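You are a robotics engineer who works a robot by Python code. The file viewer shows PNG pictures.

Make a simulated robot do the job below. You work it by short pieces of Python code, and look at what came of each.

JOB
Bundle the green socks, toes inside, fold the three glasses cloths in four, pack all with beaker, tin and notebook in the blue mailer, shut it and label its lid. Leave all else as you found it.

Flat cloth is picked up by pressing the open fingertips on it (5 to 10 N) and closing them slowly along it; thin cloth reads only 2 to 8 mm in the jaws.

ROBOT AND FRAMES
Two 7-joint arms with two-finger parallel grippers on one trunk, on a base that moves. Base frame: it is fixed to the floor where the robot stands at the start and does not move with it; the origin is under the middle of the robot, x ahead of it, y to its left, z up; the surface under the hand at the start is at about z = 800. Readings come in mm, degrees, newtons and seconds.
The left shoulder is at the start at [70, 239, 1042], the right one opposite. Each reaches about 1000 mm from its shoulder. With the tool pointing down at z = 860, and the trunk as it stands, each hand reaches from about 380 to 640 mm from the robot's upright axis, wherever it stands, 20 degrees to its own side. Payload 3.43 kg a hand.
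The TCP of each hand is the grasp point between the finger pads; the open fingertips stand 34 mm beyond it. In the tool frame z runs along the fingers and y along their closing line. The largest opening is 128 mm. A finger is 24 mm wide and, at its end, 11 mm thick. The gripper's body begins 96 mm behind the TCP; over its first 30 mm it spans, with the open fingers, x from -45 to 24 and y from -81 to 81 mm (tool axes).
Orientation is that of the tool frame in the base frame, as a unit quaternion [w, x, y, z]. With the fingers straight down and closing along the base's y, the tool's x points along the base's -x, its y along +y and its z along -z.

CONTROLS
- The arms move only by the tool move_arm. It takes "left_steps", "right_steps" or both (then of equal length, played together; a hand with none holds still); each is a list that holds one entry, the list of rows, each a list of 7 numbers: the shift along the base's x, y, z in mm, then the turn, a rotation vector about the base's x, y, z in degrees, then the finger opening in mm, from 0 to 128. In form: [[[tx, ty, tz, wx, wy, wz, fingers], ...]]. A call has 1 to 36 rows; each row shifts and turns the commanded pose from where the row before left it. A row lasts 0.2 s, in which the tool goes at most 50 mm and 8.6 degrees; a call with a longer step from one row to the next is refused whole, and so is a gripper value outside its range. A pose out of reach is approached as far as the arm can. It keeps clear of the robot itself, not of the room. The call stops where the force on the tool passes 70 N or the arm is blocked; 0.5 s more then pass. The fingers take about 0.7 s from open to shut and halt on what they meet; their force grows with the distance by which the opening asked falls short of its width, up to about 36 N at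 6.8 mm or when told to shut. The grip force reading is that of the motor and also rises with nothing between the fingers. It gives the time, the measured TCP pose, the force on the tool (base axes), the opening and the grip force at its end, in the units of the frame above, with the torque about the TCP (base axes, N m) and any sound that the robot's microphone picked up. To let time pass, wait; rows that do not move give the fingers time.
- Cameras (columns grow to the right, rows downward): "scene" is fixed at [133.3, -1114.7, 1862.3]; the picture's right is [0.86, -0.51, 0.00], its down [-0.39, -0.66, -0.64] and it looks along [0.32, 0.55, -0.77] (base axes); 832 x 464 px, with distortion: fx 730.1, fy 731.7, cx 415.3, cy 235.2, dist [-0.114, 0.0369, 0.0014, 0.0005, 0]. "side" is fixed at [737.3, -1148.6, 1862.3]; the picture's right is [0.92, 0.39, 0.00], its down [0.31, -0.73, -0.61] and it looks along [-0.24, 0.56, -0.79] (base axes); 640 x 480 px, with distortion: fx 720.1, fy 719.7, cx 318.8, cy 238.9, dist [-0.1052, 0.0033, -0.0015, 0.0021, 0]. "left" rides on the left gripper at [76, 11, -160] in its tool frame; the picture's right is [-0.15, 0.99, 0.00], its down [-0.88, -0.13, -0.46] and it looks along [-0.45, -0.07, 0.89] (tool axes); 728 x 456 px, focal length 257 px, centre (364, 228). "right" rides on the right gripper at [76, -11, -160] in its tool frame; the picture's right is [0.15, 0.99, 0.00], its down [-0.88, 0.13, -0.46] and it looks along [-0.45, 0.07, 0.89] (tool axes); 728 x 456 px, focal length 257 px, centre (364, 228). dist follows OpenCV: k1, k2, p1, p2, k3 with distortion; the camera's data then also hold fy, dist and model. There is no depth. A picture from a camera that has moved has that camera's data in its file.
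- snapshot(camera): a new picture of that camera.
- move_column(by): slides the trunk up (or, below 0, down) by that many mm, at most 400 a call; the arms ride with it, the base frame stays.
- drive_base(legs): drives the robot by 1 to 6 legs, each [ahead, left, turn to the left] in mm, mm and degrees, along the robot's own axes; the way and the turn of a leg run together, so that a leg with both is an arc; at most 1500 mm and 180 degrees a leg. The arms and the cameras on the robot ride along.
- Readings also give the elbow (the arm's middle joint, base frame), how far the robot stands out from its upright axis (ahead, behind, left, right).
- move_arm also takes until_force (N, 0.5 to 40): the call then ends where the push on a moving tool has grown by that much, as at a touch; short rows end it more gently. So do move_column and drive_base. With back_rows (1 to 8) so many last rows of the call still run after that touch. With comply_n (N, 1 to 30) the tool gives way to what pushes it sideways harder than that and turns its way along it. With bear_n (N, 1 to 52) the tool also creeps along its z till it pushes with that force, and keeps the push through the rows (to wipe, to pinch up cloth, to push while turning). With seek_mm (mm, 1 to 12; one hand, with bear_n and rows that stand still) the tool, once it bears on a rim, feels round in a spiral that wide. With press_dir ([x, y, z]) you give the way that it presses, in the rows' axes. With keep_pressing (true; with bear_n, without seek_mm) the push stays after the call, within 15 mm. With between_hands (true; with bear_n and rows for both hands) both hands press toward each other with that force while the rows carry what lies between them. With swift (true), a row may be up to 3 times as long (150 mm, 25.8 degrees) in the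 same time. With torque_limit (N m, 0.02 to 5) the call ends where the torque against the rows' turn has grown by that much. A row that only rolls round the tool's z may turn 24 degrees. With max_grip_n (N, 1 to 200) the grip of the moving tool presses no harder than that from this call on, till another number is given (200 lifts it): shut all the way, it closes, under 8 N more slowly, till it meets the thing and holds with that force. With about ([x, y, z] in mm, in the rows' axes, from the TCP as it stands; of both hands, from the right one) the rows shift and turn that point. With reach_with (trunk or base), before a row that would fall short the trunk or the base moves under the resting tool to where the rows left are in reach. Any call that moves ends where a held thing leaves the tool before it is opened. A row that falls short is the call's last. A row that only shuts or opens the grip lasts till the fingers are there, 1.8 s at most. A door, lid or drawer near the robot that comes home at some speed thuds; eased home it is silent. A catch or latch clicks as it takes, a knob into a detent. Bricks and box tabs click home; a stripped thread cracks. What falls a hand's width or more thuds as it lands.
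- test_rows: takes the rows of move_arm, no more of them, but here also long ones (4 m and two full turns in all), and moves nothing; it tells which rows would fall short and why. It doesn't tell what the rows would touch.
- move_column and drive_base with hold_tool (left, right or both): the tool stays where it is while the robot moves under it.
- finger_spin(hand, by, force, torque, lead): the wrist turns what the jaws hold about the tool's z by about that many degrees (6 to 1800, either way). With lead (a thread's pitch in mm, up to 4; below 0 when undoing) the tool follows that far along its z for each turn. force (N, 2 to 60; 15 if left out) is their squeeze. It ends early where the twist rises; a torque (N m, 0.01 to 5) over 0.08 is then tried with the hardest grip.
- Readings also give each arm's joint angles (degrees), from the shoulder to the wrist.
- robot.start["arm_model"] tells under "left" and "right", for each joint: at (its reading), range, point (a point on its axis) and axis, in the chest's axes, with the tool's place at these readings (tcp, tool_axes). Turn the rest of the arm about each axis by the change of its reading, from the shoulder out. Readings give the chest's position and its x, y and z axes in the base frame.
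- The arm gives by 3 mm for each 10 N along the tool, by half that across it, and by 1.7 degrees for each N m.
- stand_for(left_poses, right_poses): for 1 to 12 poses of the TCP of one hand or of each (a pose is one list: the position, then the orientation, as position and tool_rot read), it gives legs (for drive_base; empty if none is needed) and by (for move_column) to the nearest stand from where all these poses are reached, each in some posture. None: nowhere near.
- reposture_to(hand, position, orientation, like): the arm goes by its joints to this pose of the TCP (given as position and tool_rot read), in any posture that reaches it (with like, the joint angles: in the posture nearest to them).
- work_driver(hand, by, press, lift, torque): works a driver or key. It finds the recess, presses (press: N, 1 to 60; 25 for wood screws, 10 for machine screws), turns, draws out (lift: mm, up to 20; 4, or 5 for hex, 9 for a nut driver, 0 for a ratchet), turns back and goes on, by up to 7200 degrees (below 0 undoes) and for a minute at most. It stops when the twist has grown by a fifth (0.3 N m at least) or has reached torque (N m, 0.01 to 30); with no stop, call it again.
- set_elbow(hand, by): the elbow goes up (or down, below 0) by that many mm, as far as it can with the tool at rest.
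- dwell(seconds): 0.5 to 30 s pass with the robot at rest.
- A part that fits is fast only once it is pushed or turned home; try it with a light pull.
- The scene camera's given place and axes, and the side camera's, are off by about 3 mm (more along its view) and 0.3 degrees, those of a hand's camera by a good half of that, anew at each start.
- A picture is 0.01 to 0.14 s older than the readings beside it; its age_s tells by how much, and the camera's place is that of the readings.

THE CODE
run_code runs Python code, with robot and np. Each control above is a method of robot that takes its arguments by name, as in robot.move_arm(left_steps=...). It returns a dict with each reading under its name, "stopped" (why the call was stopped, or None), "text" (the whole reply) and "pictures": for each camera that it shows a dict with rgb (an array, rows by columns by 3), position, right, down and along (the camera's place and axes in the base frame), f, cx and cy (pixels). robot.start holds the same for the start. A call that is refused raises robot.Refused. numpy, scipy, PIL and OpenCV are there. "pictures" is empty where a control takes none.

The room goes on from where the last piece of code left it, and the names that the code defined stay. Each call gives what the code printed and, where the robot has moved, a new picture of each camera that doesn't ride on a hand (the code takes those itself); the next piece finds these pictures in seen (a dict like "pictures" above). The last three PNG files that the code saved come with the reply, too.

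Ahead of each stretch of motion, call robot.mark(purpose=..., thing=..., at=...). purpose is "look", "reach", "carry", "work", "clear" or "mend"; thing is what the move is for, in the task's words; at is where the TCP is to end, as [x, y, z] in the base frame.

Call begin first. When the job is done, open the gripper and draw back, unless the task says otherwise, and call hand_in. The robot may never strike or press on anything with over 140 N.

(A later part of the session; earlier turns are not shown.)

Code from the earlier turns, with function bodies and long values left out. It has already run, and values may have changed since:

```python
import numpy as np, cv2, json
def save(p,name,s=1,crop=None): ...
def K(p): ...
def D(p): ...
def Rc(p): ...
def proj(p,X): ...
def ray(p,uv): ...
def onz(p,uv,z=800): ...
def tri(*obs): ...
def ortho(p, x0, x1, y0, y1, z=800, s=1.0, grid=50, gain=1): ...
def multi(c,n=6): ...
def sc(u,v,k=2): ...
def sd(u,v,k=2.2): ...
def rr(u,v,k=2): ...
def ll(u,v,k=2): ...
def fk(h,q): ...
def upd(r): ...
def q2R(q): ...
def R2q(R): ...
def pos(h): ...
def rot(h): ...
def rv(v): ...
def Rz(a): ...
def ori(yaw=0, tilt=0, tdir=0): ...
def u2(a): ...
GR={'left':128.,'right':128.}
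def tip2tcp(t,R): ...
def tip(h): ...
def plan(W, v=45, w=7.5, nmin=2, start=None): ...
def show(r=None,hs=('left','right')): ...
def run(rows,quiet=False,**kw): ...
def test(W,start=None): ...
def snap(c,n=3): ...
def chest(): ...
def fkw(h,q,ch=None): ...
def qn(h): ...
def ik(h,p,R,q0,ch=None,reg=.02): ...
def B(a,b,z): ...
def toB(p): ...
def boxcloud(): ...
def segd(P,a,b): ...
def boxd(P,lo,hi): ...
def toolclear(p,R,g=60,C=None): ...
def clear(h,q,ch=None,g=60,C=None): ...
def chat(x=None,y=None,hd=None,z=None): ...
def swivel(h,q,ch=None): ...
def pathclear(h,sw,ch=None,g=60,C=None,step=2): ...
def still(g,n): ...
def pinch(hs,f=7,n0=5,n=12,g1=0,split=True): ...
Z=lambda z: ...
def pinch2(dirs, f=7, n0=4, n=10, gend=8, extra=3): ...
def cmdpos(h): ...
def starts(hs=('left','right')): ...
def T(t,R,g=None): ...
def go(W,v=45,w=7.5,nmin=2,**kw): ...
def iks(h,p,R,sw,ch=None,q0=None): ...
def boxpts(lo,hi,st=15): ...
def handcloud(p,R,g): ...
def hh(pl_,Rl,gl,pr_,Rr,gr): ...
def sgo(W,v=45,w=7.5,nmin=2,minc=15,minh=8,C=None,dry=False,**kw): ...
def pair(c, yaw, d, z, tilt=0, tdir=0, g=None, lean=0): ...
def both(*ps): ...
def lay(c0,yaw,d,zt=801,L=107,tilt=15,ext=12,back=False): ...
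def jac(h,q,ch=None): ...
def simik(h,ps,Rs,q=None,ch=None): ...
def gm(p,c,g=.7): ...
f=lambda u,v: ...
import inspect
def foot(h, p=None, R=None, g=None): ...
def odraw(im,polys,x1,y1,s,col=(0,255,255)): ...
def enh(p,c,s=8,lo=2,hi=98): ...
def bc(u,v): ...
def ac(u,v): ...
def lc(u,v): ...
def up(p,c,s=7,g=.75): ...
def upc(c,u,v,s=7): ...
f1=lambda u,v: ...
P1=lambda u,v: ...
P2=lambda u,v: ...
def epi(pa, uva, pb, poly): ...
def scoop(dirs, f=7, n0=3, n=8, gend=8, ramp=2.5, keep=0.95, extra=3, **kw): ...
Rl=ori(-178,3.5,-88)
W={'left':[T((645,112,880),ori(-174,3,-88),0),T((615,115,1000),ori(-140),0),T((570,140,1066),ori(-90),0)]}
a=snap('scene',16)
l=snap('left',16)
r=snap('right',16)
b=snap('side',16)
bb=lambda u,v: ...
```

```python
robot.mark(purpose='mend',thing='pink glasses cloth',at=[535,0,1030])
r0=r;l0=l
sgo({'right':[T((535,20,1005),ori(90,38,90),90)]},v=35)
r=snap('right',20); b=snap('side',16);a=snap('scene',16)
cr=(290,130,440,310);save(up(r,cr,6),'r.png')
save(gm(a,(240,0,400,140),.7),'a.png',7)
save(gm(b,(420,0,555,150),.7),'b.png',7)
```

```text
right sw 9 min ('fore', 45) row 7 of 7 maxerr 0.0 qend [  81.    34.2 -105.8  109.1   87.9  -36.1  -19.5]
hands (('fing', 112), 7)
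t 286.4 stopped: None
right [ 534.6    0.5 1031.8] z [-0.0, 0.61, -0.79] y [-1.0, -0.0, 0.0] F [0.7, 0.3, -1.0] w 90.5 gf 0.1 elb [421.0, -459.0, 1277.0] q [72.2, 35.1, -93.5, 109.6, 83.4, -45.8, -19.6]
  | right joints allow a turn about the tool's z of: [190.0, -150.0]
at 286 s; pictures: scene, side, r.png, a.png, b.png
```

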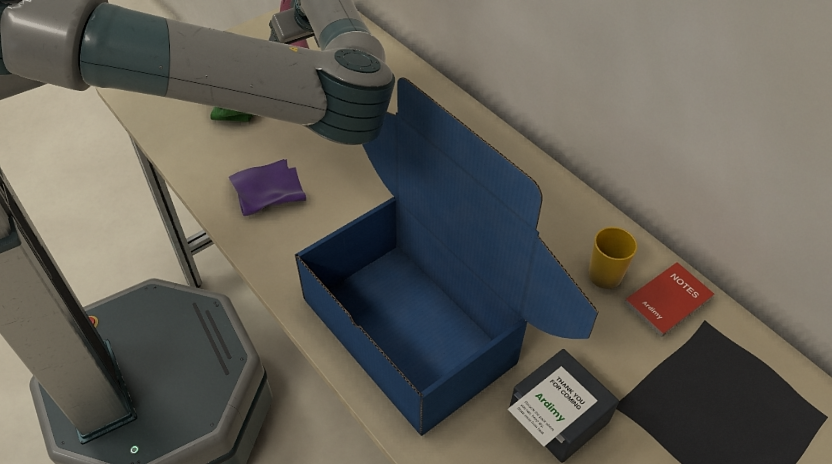

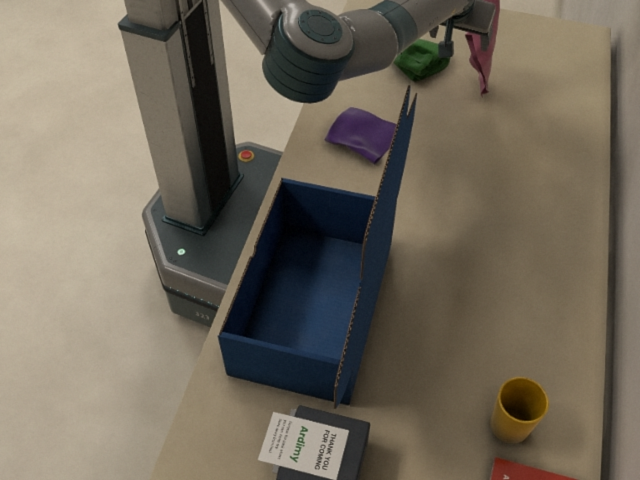

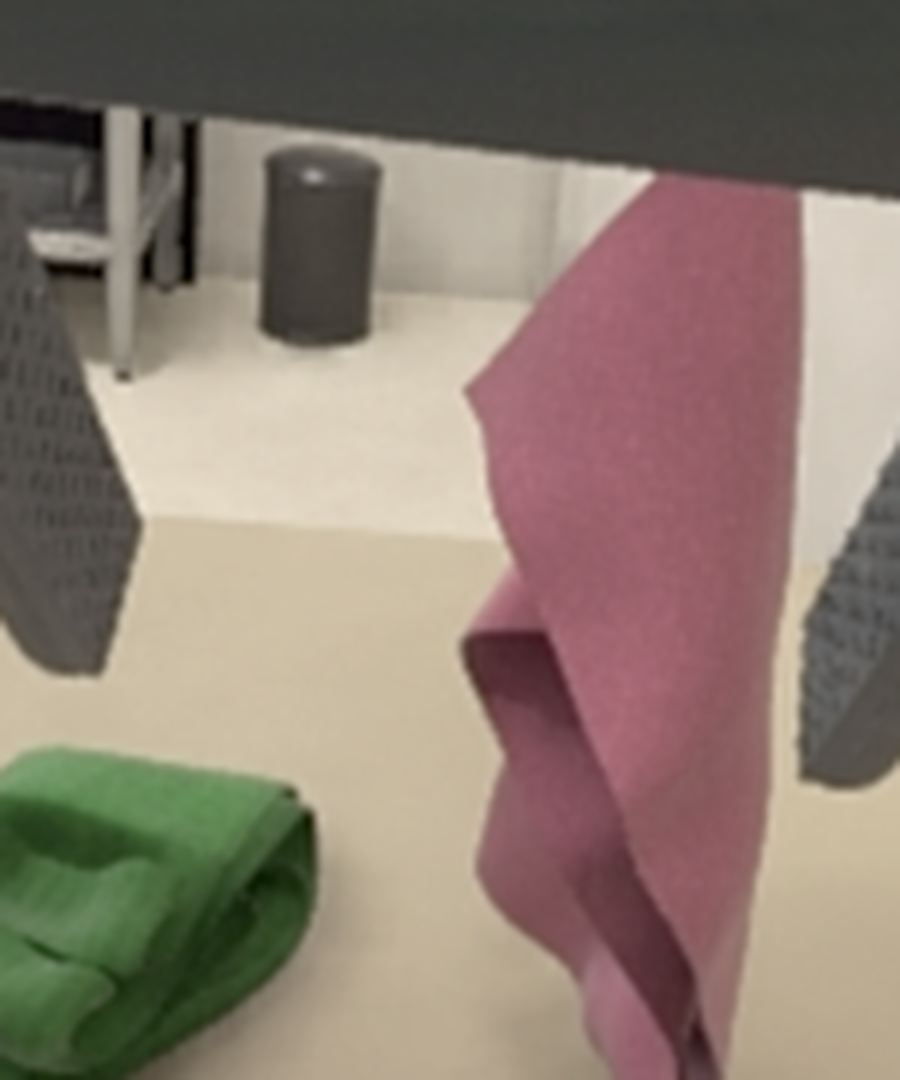

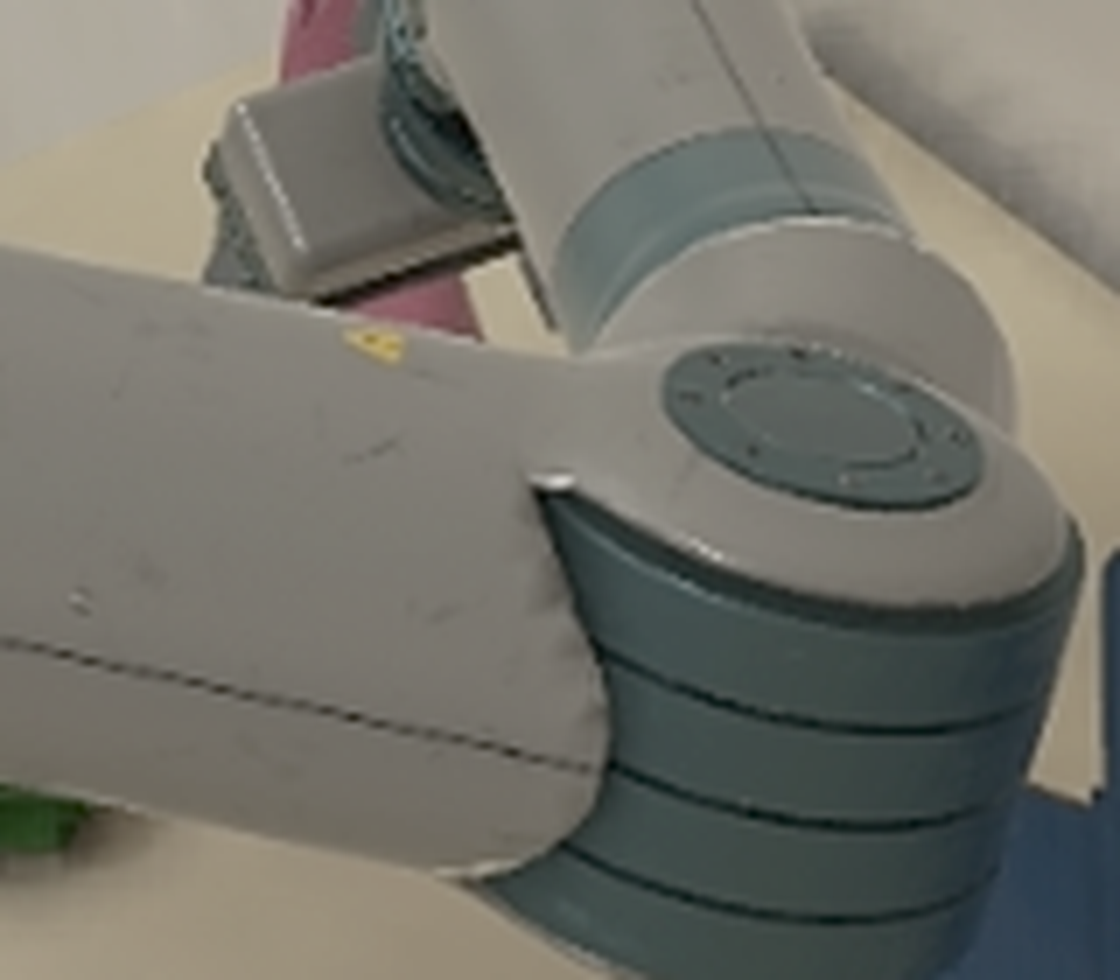

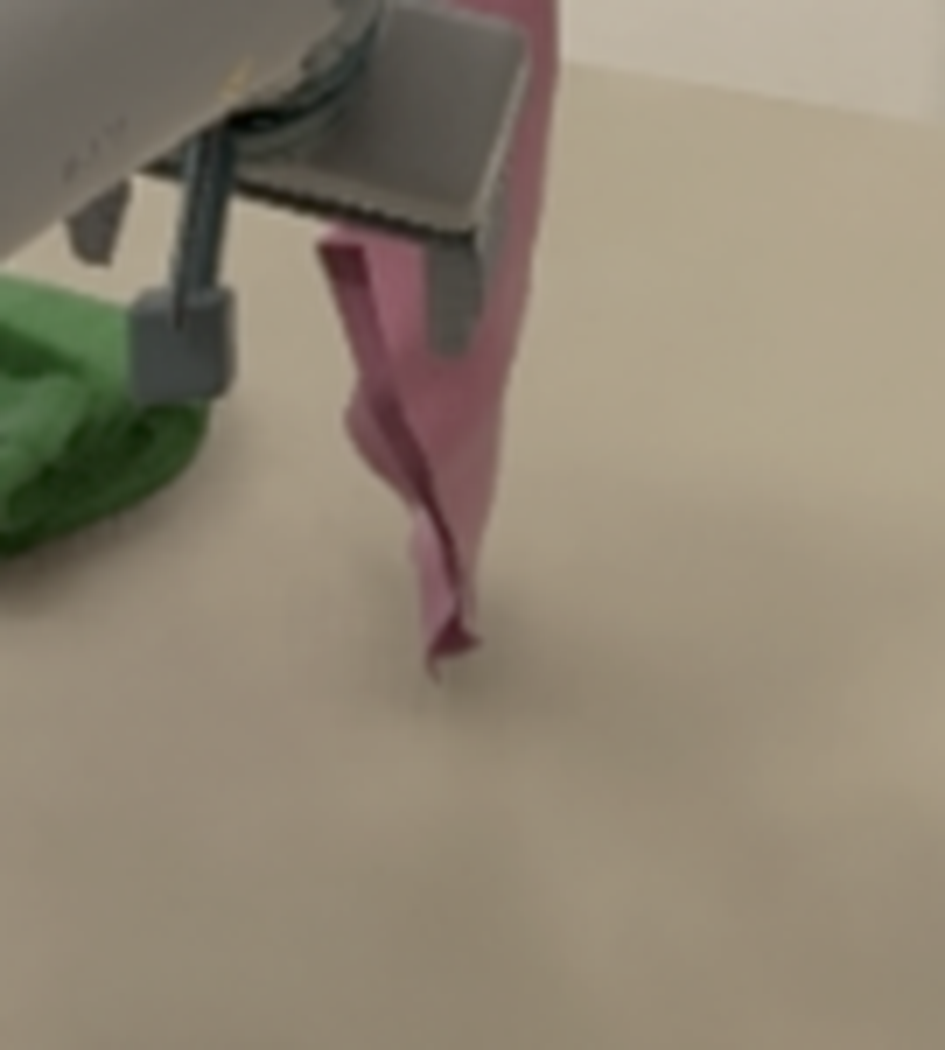

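```python
r1=r;l=snap('left',16)
lp=lambda u,v:np.array([290+(u+.5)/6-.5,100+(v+.5)/6-.5])
print('Cb',tri((r1,upc(cr,464,388,6)),(l,lp(212,653))))
print('loop',tri((r1,upc(cr,459,640,6)),(b,bb(316,245))))
print('bulge',tri((r1,upc(cr,477,870,6)),(b,bb(346,415))))
print('loop/left',tri((r1,upc(cr,459,640,6)),(l,lp(290,610))),tri((r1,upc(cr,477,870,6)),(l,lp(290,610))))
save(up(r1,(270,90,400,290),6),'r.png')
print(r1['position'])
```

```text
Cb (array([ 524.8,  116.3, 1002.9]), [0.3, 0.3])
loop (array([527.7, 127.6, 941.3]), [0.9, 0.5])
bulge (array([537.6, 174.1, 845.5]), [1.7, 1.2])
loop/left (array([530.9, 104.5, 954.1]), [0.8, 0.8]) (array([532.3,  89.1, 912.5]), [6.0, 5.0])
[ 546.6 -158.1 1111.4]
at 286 s; pictures: r.png
```

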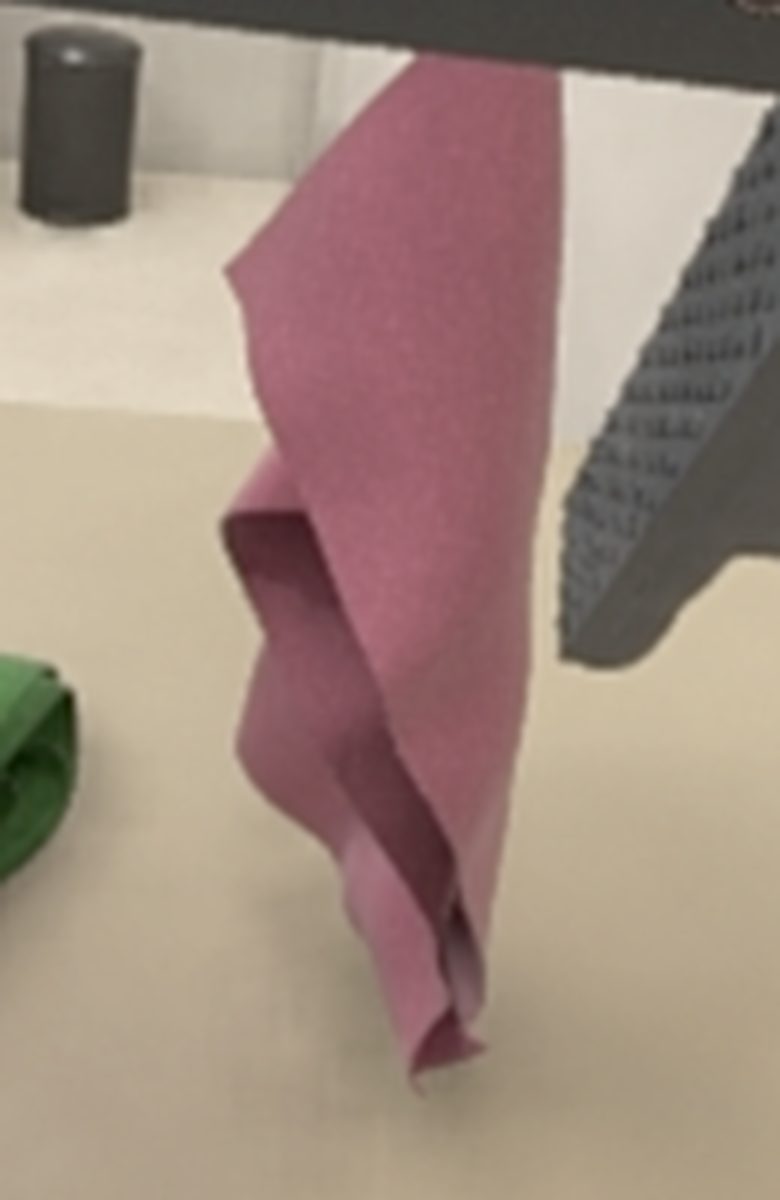

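```python
W={'left':[T((572,110,1066),ori(-70),0),T((575,-5,1060),ori(-10),0),T((572,5,1020),ori(0),0),T((566,90,945),ori(0,5,-90),0),T((558,170,868),ori(0,12,-90),0),T((545,225,815),ori(0,18,-90),0)],
   'right':[T((500,-80,1015),ori(90,22,90),70),T((450,-190,1010),ori(90,6,90),50),T((440,-200,1005),ori(90,4,90),50),T((440,-200,1005),ori(90,4,90),50),T((440,-200,1005),ori(90,4,90),50),T((440,-200,1005),ori(90,4,90),50)]}
ok=sgo(W,v=40,dry=True)
```

```text
left sw 16 min ('body', 199) row 12 of 21 maxerr 0.0 qend [  66.6   45.9 -106.4   93.9   82.6  -45.    47.7]
right sw -1 min ('fore', 24) row 0 of 21 maxerr 0.0 qend [ 72.   50.2 -89.6 130.9  73.1 -83.4  -9. ]
hands (('body', 79), 10)
at 286 s; pictures: scene, side
```

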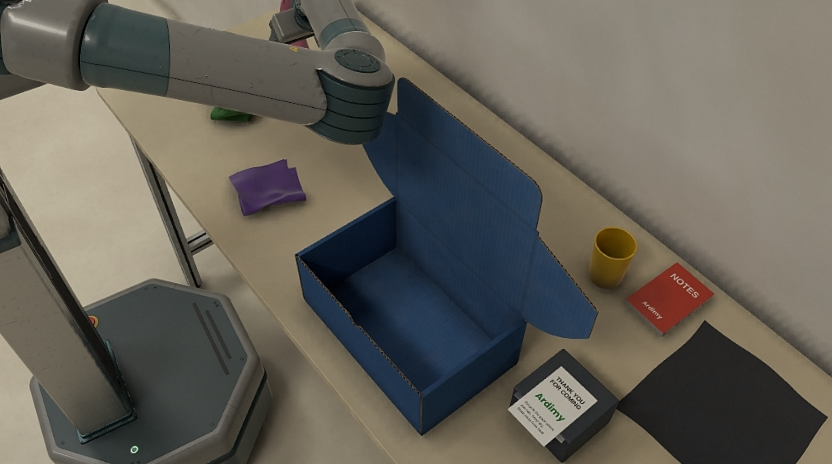

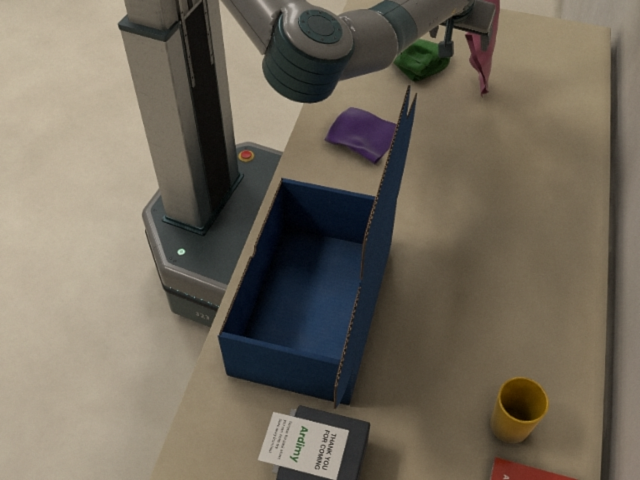

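```python
robot.mark(purpose='mend',thing='pink glasses cloth',at=[545,235,848])
sgo(W,v=34)
l=snap('left',16); b=snap('side',16)
save(ortho(l,480,740,-80,280,z=803,s=3.5,grid=20,gain=1.2),'l.png')
save(gm(b,(430,20,565,170),.7),'b.png',7)
```

```text
left sw 16 min ('body', 205) row 12 of 23 maxerr 0.0 qend [  66.6   45.9 -106.4   93.9   82.6  -45.    47.7]
right sw -1 min ('fore', 24) row 0 of 23 maxerr 0.0 qend [ 72.   50.2 -89.6 130.9  73.1 -83.4  -9. ]
hands (('body', 78), 10)
t 291.5 stopped: None
left [544.7 237.1 847.6] z [0.0, -0.31, -0.95] y [0.0, 0.95, -0.31] F [-0.1, -0.8, 0.0] w 1.9 gf 31.8 elb [377.0, 520.0, 1283.0] q [73.1, 44.7, -116.7, 94.5, 86.0, -38.9, 48.6]
right [ 440.2 -202.5 1038.8] z [0.0, 0.07, -1.0] y [-1.0, 0.0, -0.0] F [0.9, 0.4, -0.4] w 50.4 gf 0.1 elb [370.0, -544.0, 1351.0] q [83.8, 49.4, -104.2, 131.5, 74.3, -74.4, -5.7]
  | left joints allow a turn about the tool's z of: [220.0, -120.0]
  | right joints allow a turn about the tool's z of: [180.0, -170.0]
at 292 s; pictures: scene, side, l.png, b.png
```

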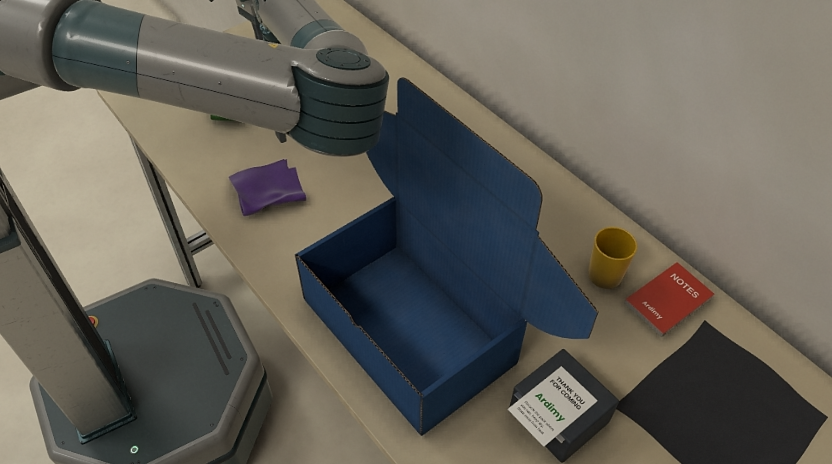

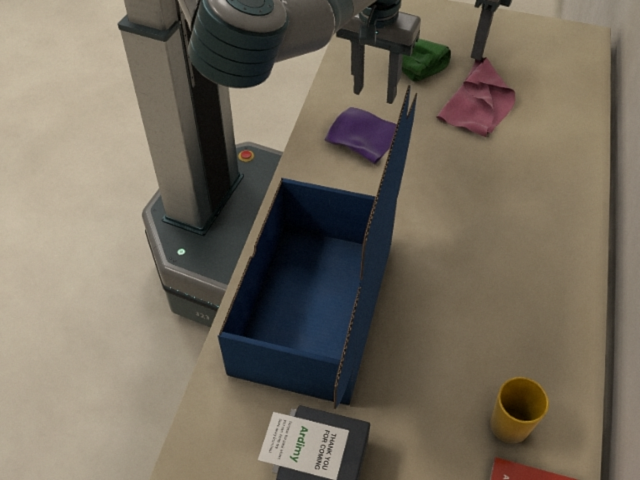

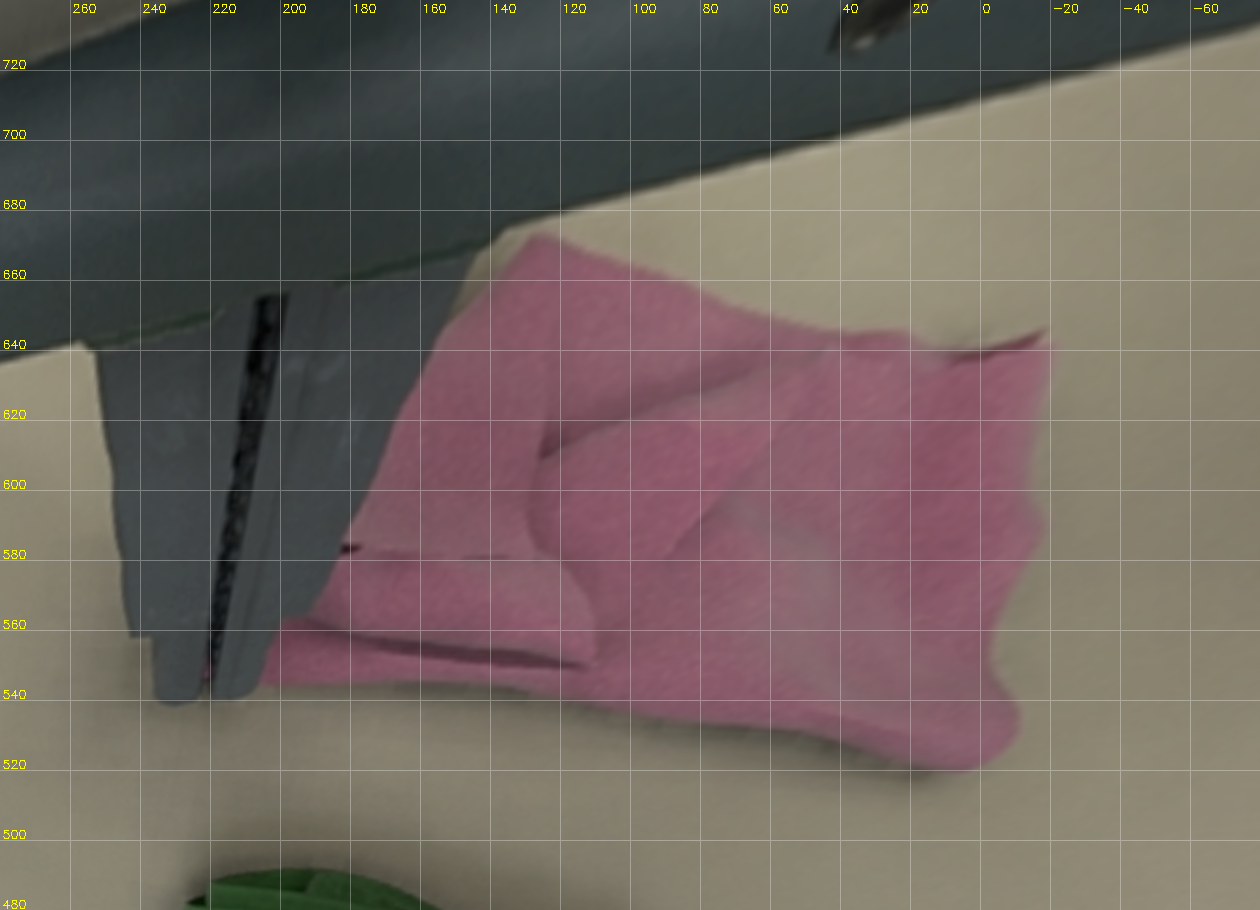

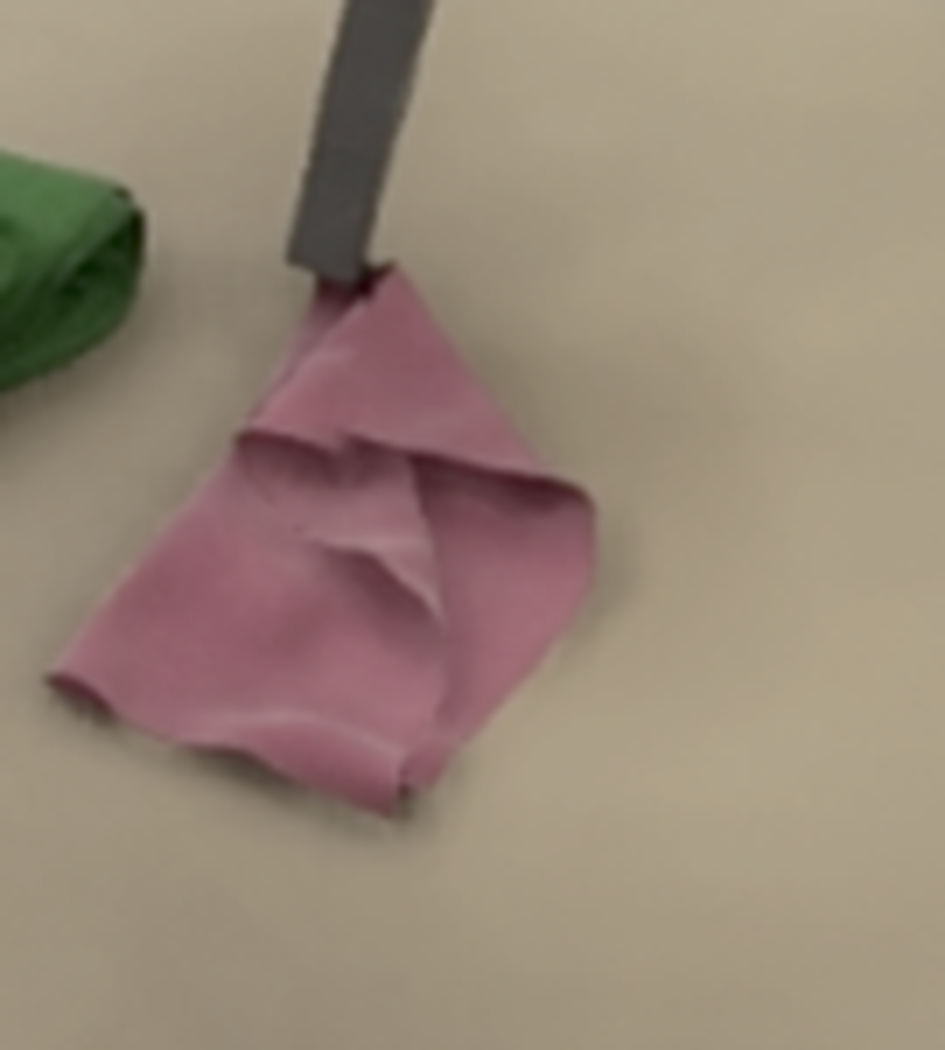

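```python
robot.mark(purpose='mend',thing='pink glasses cloth',at=[540,222,870])
run({'left':[[0,2,-3,0,0,0,14.],[0,4,0,0,0,0,26.]]},quiet=True)
W={'left':[T((543,232,850),ori(-35,9,-80),36),T((541,222,838),ori(-93,3.5,-3),36)],
   'right':[T((490,-60,915),ori(88,3,40),40),T((522,8,845),ori(87,3.5,-3),36)]}
ok=sgo(W,v=36,dry=True);pathclear('right',3)
if ok:
    sgo(W,v=36)
    l=snap('left',16); r=snap('right',16)
    save(odraw(ortho(l,480,700,100,300,z=803,s=4.5,grid=20,gain=1.2),foot('left'),700,300,4.5),'l.png')
    save(odraw(ortho(r,460,680,-80,120,z=803,s=4.5,grid=20,gain=1.),foot('right'),680,120,4.5),'r.png')
```

```text
left sw 24 min ('body', 413) row 8 of 15 maxerr 0.0 qend [  79.3   36.9 -121.8  102.5   66.2  -54.7  -16.3]
right sw 8 min ('fore', 41) row 8 of 15 maxerr 0.0 qend [  73.    12.  -111.8   94.6   66.   -67.3    4.4]
hands (('wrist', 115), 15)
right sw 3 min ('fore', 32) row 6 of 16 maxerr 0.0 qend [  69.6   13.2 -106.9   94.6   63.5  -71.3    2.4]
left sw 24 min ('body', 413) row 8 of 15 maxerr 0.0 qend [  79.3   36.9 -121.8  102.5   66.2  -54.7  -16.3]
right sw 8 min ('fore', 41) row 8 of 15 maxerr 0.0 qend [  73.    12.  -111.8   94.6   66.   -67.3    4.4]
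hands (('wrist', 115), 15)
t 296.5 stopped: None
left [539.7 221.  872. ] z [0.06, -0.0, -1.0] y [1.0, -0.05, 0.06] F [-0.5, 0.0, 0.8] w 35.7 gf 0.1 elb [427.0, 468.0, 1322.0] q [82.1, 35.7, -125.9, 103.1, 67.2, -51.8, -14.6]
right [520.    7.9 879. ] z [0.06, -0.01, -1.0] y [-1.0, 0.05, -0.06] F [-0.1, 0.0, 0.0] w 36.5 gf 0.0 elb [465.0, -307.0, 1235.0] q [69.7, 13.2, -106.8, 95.4, 63.2, -72.0, 3.1]
  | left joints allow a turn about the tool's z of: [160.0, -200.0]
  | right joints allow a turn about the tool's z of: [220.0, -180.0]
at 297 s; pictures: scene, side, l.png, r.png
```

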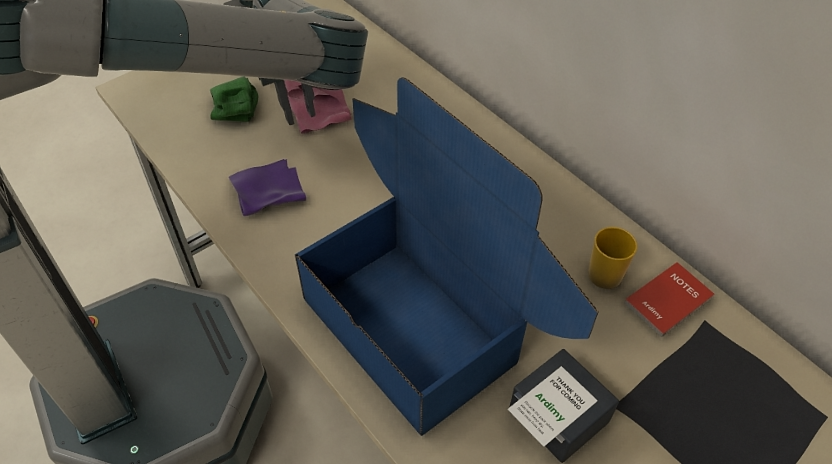

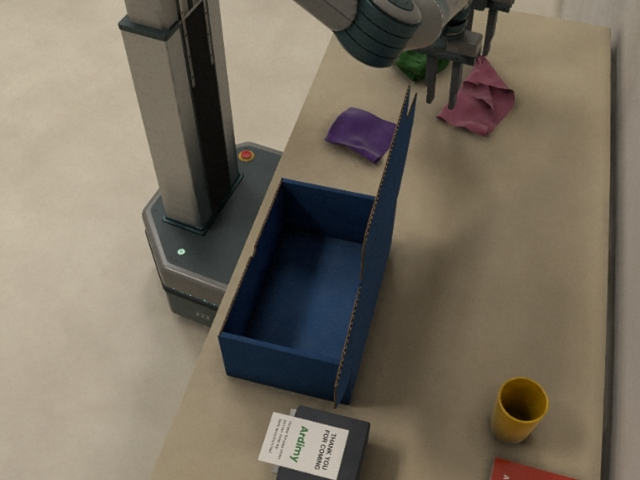

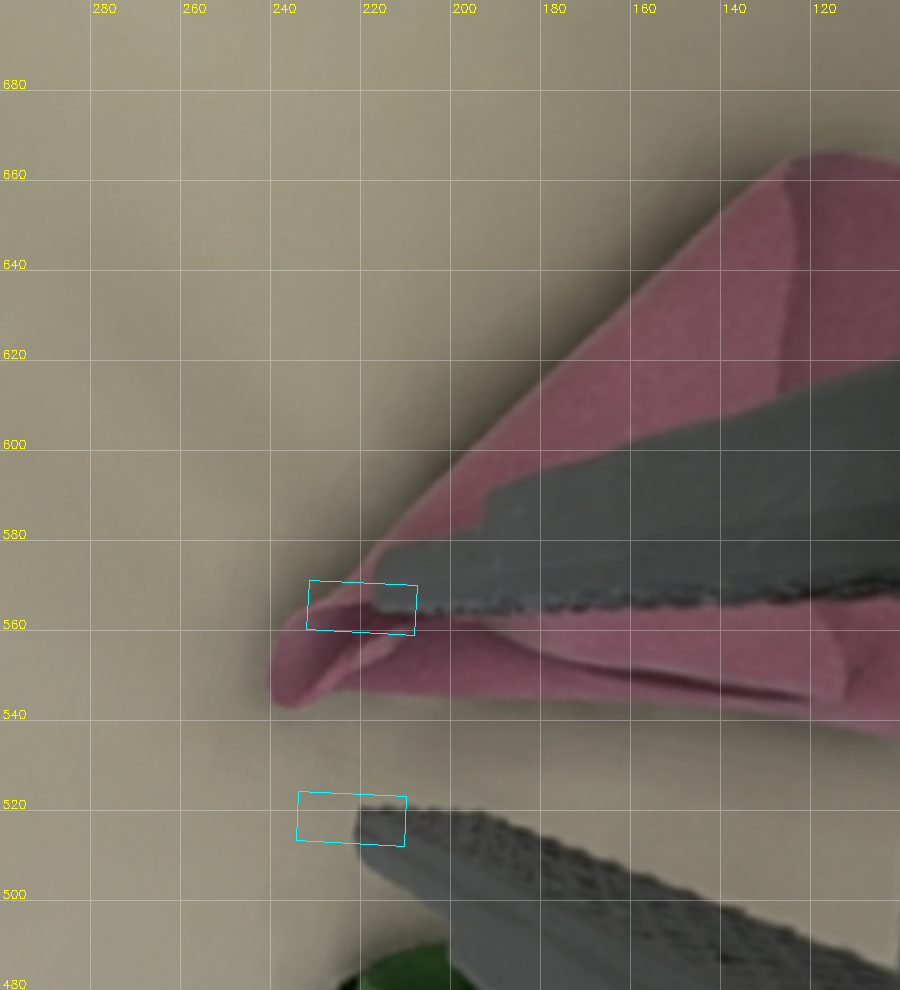

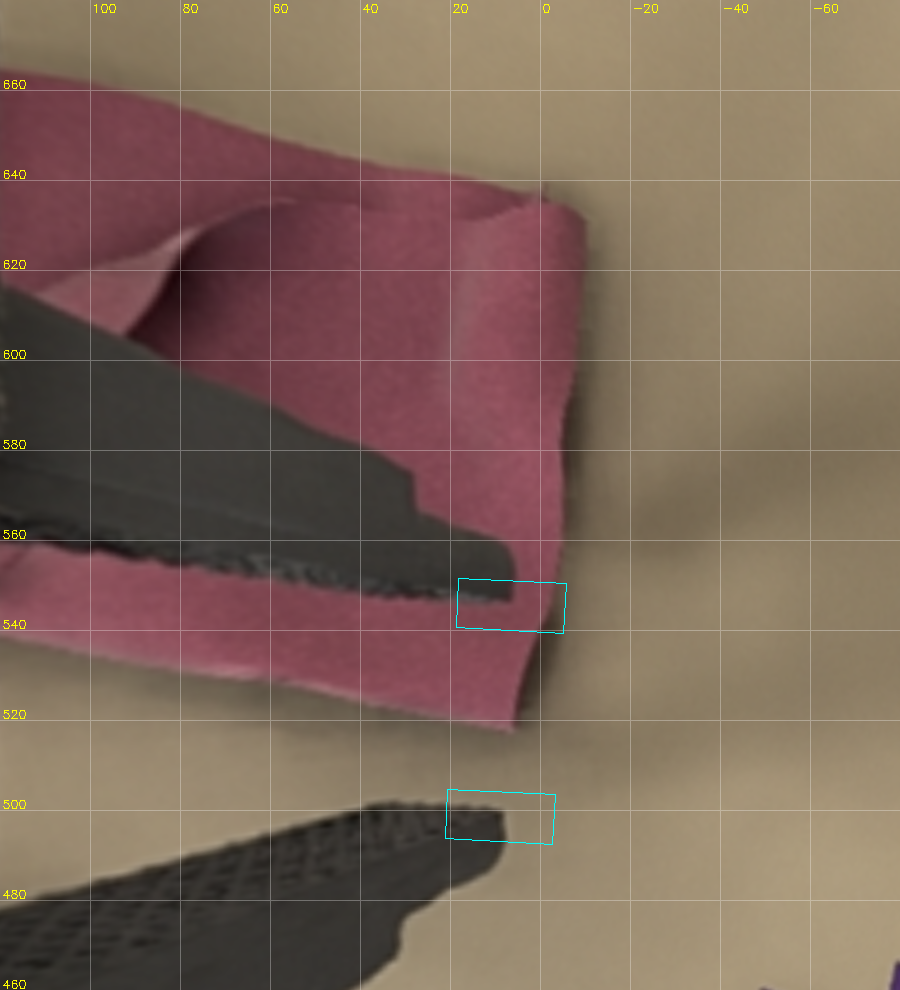

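```python
def pair2(c,yaw,d,z,tilt=0,tdir=0,g=None,lean=0): return pair(c,yaw,d,z,tilt,tdir,g,lean)
for lean in (0,2,4,6):
    for d in (97,105):
        a_,b_=pair((578,2),-98,d,803,3.5,82,36,lean);print(lean,d,hh(a_[0],a_[1],36,b_[0],b_[1],36),end=' | ')
    print()
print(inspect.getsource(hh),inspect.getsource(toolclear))
for lean in (2,4):
    a_,b_=pair((578,2),-98,97,803,3.5,82,36,lean);print(np.round(a_[0]),np.round(b_[0]))
    test({'left':[T((600,120,900),ori(-140),36),a_],'right':[T((522,8,860),ori(40),36),b_]})
```

```text
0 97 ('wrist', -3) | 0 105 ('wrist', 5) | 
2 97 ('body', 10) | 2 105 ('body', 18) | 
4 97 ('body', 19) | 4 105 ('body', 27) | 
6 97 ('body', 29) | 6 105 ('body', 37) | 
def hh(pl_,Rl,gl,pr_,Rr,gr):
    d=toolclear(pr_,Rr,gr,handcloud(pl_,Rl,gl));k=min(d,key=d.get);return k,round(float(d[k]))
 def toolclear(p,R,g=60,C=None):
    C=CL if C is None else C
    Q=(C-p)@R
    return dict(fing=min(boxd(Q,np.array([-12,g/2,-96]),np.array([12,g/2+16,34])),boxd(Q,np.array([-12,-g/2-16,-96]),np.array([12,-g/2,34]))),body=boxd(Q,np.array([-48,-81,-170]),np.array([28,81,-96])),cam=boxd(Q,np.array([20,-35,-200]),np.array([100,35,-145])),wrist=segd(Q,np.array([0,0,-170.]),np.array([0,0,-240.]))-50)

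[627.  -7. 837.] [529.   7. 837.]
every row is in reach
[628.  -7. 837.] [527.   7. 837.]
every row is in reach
at 297 s; pictures: scene, side
```

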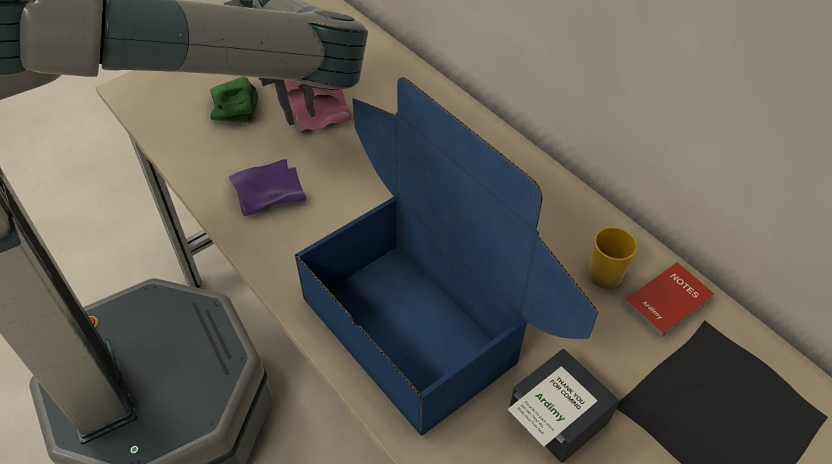

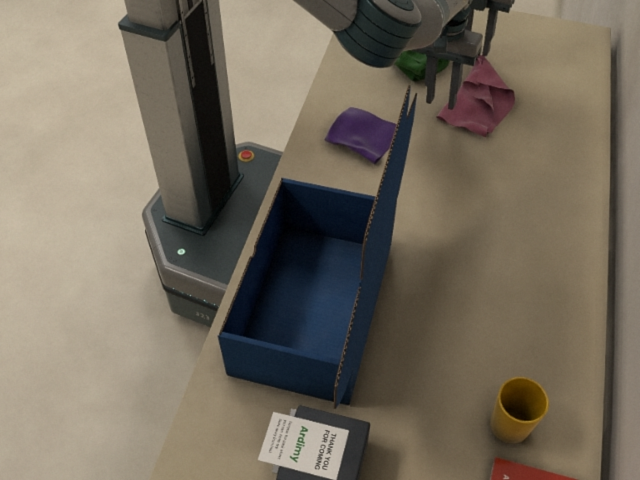

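```python
a_,b_=pair((578,3),-98,99,832,3.5,82,36,2.5)
W={'left':[T((610,185,860),ori(-128,2,60),36),T((650,85,860),ori(-170,4,120),36),a_],
   'right':[T((521,10,850),ori(55,3,20),36),T((524,10,845),ori(10,4,40),36),b_]}
ok=sgo(W,v=40,dry=True);pathclear('right',-5);pathclear('right',-10)
p,Rs=plan.poses['right'];qs=simik('right',p,Rs);print([(round(swivel('right',q)),clear('right',q)[1]) for q in qs])
```

```text
left sw 27 min ('body', 171) row 15 of 15 maxerr 0.0 qend [  79.7   -0.2 -125.    63.5   96.5  -58.7 -123.1]
right sw 3 min ('fore', 36) row 12 of 15 maxerr 0.0 qend [  68.3   14.6 -106.5   93.    63.5  -67.1   94.8]
hands (('body', 14), 15)
right sw -5 min ('fore', 30) row 15 of 16 maxerr 0.0 qend [ 63.2  15.7 -99.1  93.   59.9 -72.6  91.6]
right sw -10 min ('fore', 22) row 15 of 16 maxerr 0.0 qend [ 59.9  16.1 -94.3  93.   57.5 -76.   89.5]
[(3, 40), (2, 39), (1, 38), (0, 37), (-1, 37), (-3, 37), (-4, 37), (-5, 38), (-7, 39), (-8, 36), (-9, 32), (-11, 29), (-12, 27), (-14, 23), (-15, 20), (-15, 19)]
at 297 s; pictures: scene, side
```

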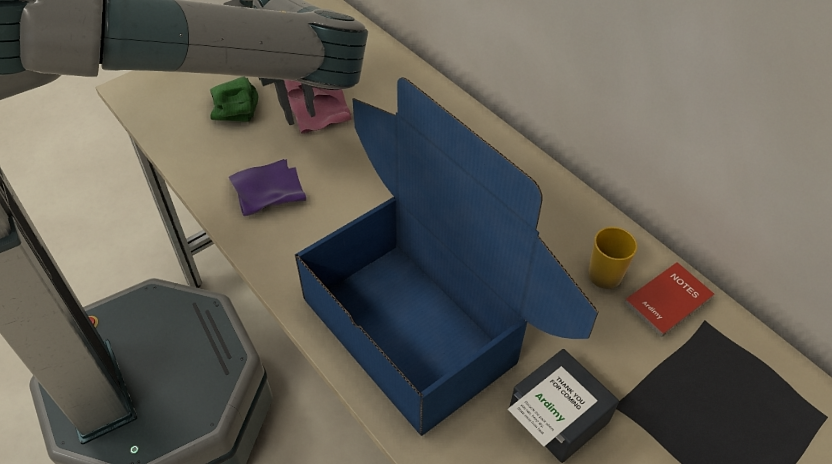

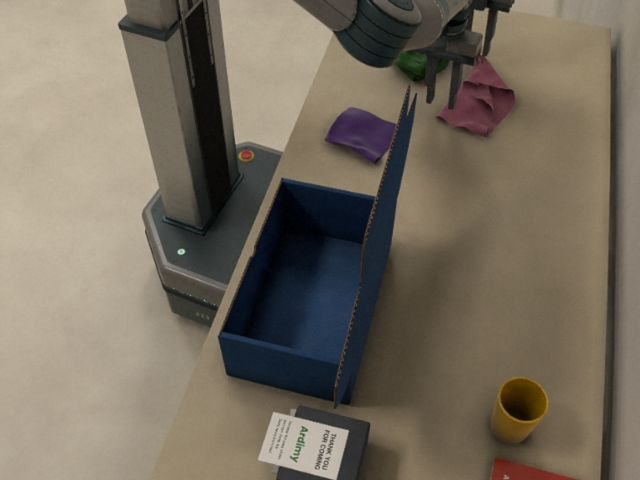

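```python
robot.mark(purpose='mend',thing='pink glasses cloth',at=[626,-6,866])
upd(robot.set_elbow(hand='right',by=70));print(swivel('right',qn('right')))
sgo(W,v=40);print(swivel('right',qn('right')),clear('right',qn('right')))
l=snap('left',16); r=snap('right',16)
save(odraw(ortho(l,560,680,-60,80,z=803,s=7,grid=20,gain=1.2),foot('left'),680,80,7),'l.png')
save(odraw(ortho(r,480,600,-60,80,z=803,s=7,grid=20,gain=1.),foot('right'),600,80,7),'r.png')
save(gm(l,(290,120,450,270),.7),'l2.png',6)
```

```text
21.439599067862098
left sw 27 min ('body', 171) row 15 of 15 maxerr 0.0 qend [  79.6   -0.3 -125.1   63.4   96.6  -58.6 -123.1]
right sw 21 min ('fore', 77) row 14 of 15 maxerr 0.0 qend [  79.3    9.6 -123.1   93.    71.4  -53.3  101.3]
hands (('body', 14), 15)
t 301.8 stopped: None
left [628.9  -6.4 865.9] z [-0.04, 0.06, -1.0] y [-0.14, -0.99, -0.05] F [-0.7, 0.5, -0.3] w 35.7 gf 0.0 elb [485.0, 228.0, 1281.0] q [77.2, 2.3, -118.5, 64.8, 90.5, -62.4, -122.5]
right [527.2   7.2 865.8] z [0.05, 0.06, -1.0] y [0.13, 0.99, 0.06] F [0.4, 0.1, 0.1] w 36.5 gf 0.1 elb [464.0, -313.0, 1237.0] q [70.2, 14.0, -109.0, 93.7, 64.4, -65.4, 96.3]
  | left joints allow a turn about the tool's z of: [40.0, -160.0]
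  | right joints allow a turn about the tool's z of: [130.0, -140.0]
5.453891121452966 ('fore', 37)
at 302 s; pictures: scene, side, l.png, r.png, l2.png
```

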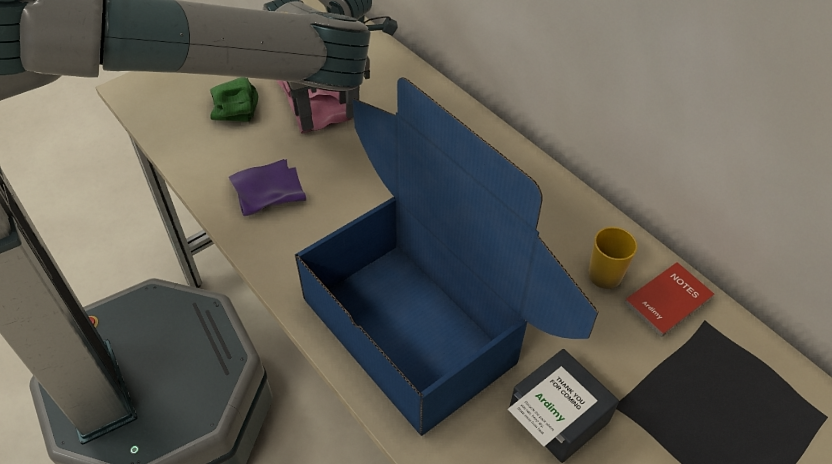

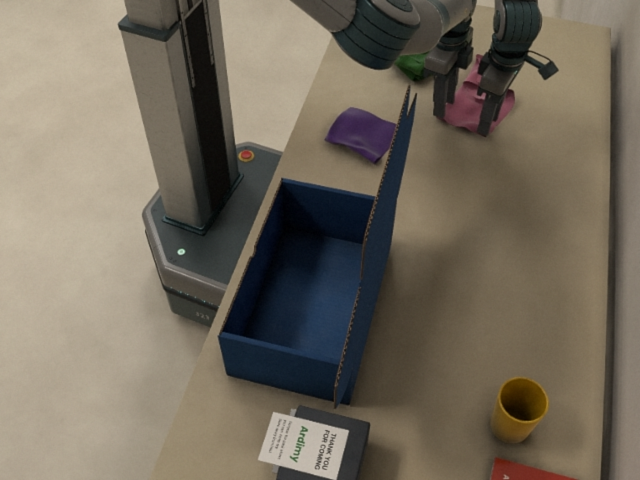

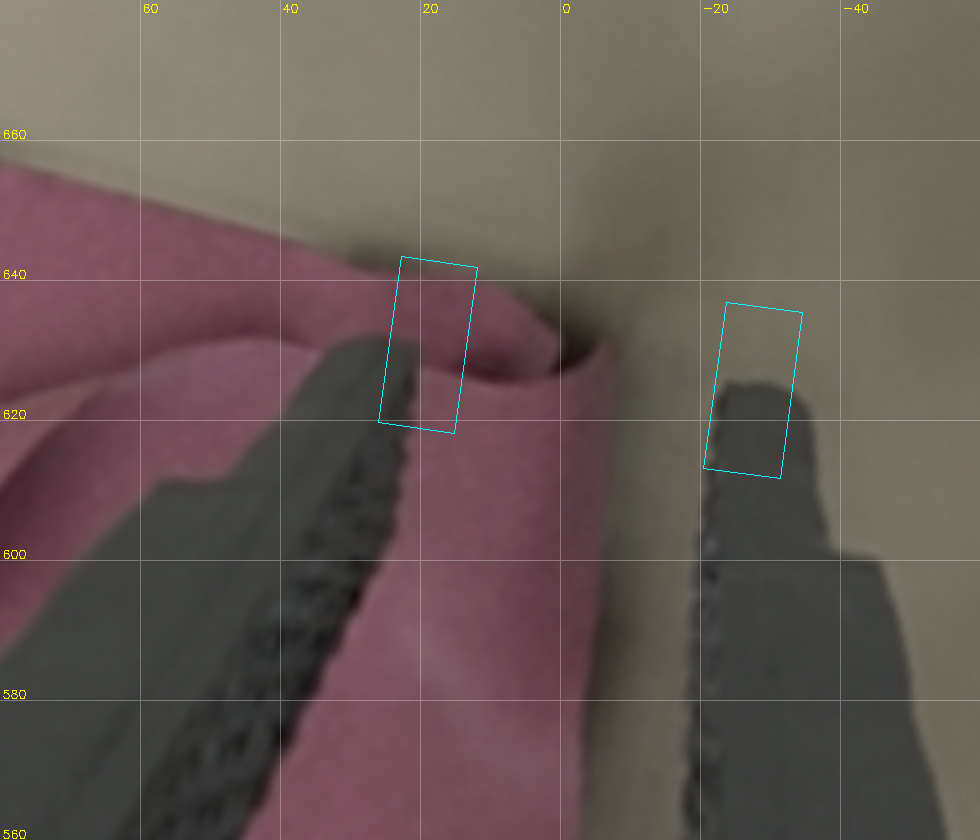

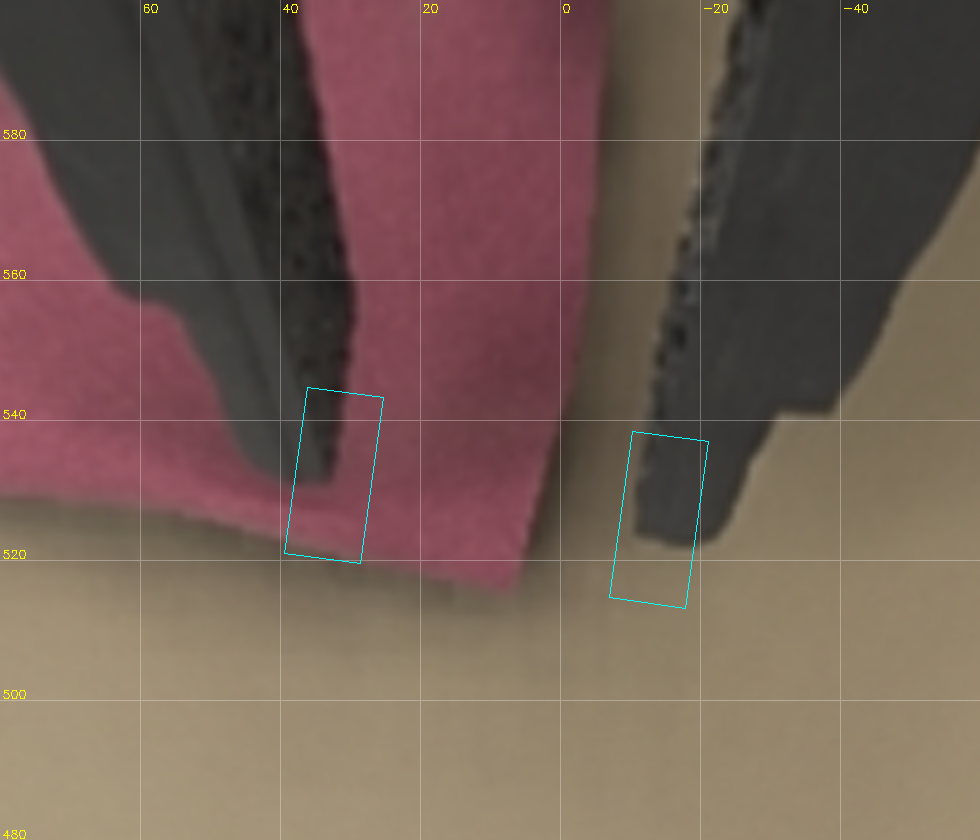

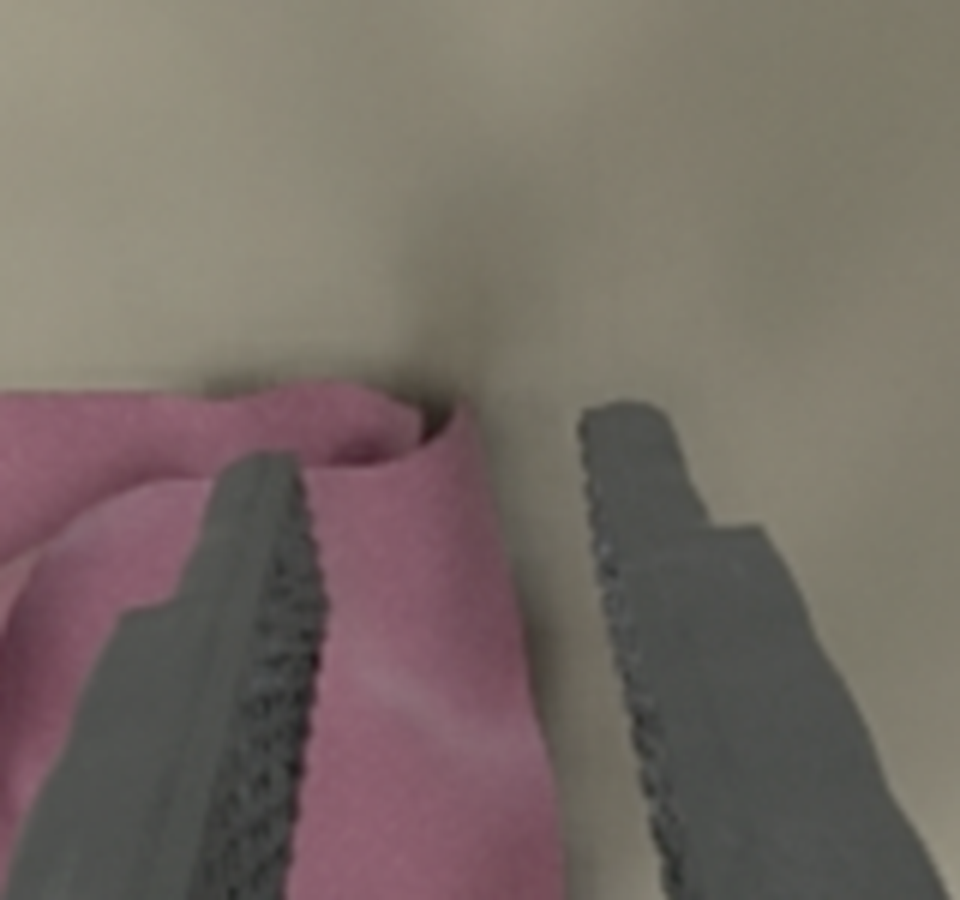

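```python
robot.mark(purpose='mend',thing='pink glasses cloth',at=[626,8,836])
a_,b_=pair((575.5,3),-98,96,804,3.5,82,36,3)
go(both((a_,b_)),v=18,quiet=True);print(clear('right',qn('right')))
r=scoop({'left':82,'right':82},f=6)
print(tip('left'),tip('right'),clear('right',qn('right')))
l=snap('left',10); r=snap('right',10)
save(np.hstack([gm(l,(280,120,450,280),.7),gm(r,(280,120,450,280),.8)]),'l.png',4.5)
```

```text
('fore', 37)
t 310.5 stopped: None
left [625.1   4.9 835.7] z [-0.03, 0.11, -0.99] y [-0.15, -0.98, -0.1] F [-2.0, -1.6, 6.4] w 2.5 gf 35.9 elb [479.0, 218.0, 1261.0] q [74.5, 0.8, -120.4, 61.1, 88.9, -62.3, -123.2]
right [528.1  21.  835.6] z [0.07, 0.1, -0.99] y [0.14, 0.98, 0.11] F [0.4, -1.4, 5.7] w 7.3 gf 8.3 elb [455.0, -305.0, 1212.0] q [66.4, 12.9, -108.6, 89.7, 61.0, -61.9, 95.6]
  | left_mean force: [-1.73, -1.42, 5.76]
  | right_mean force: [0.08, -1.42, 6.12]
  | left joints allow a turn about the tool's z of: [40.0, -160.0]
  | right joints allow a turn about the tool's z of: [130.0, -140.0]
[624.    8.6 801.9] [530.5  24.4 801.8] ('fore', 34)
at 311 s; pictures: scene, side, l.png
```

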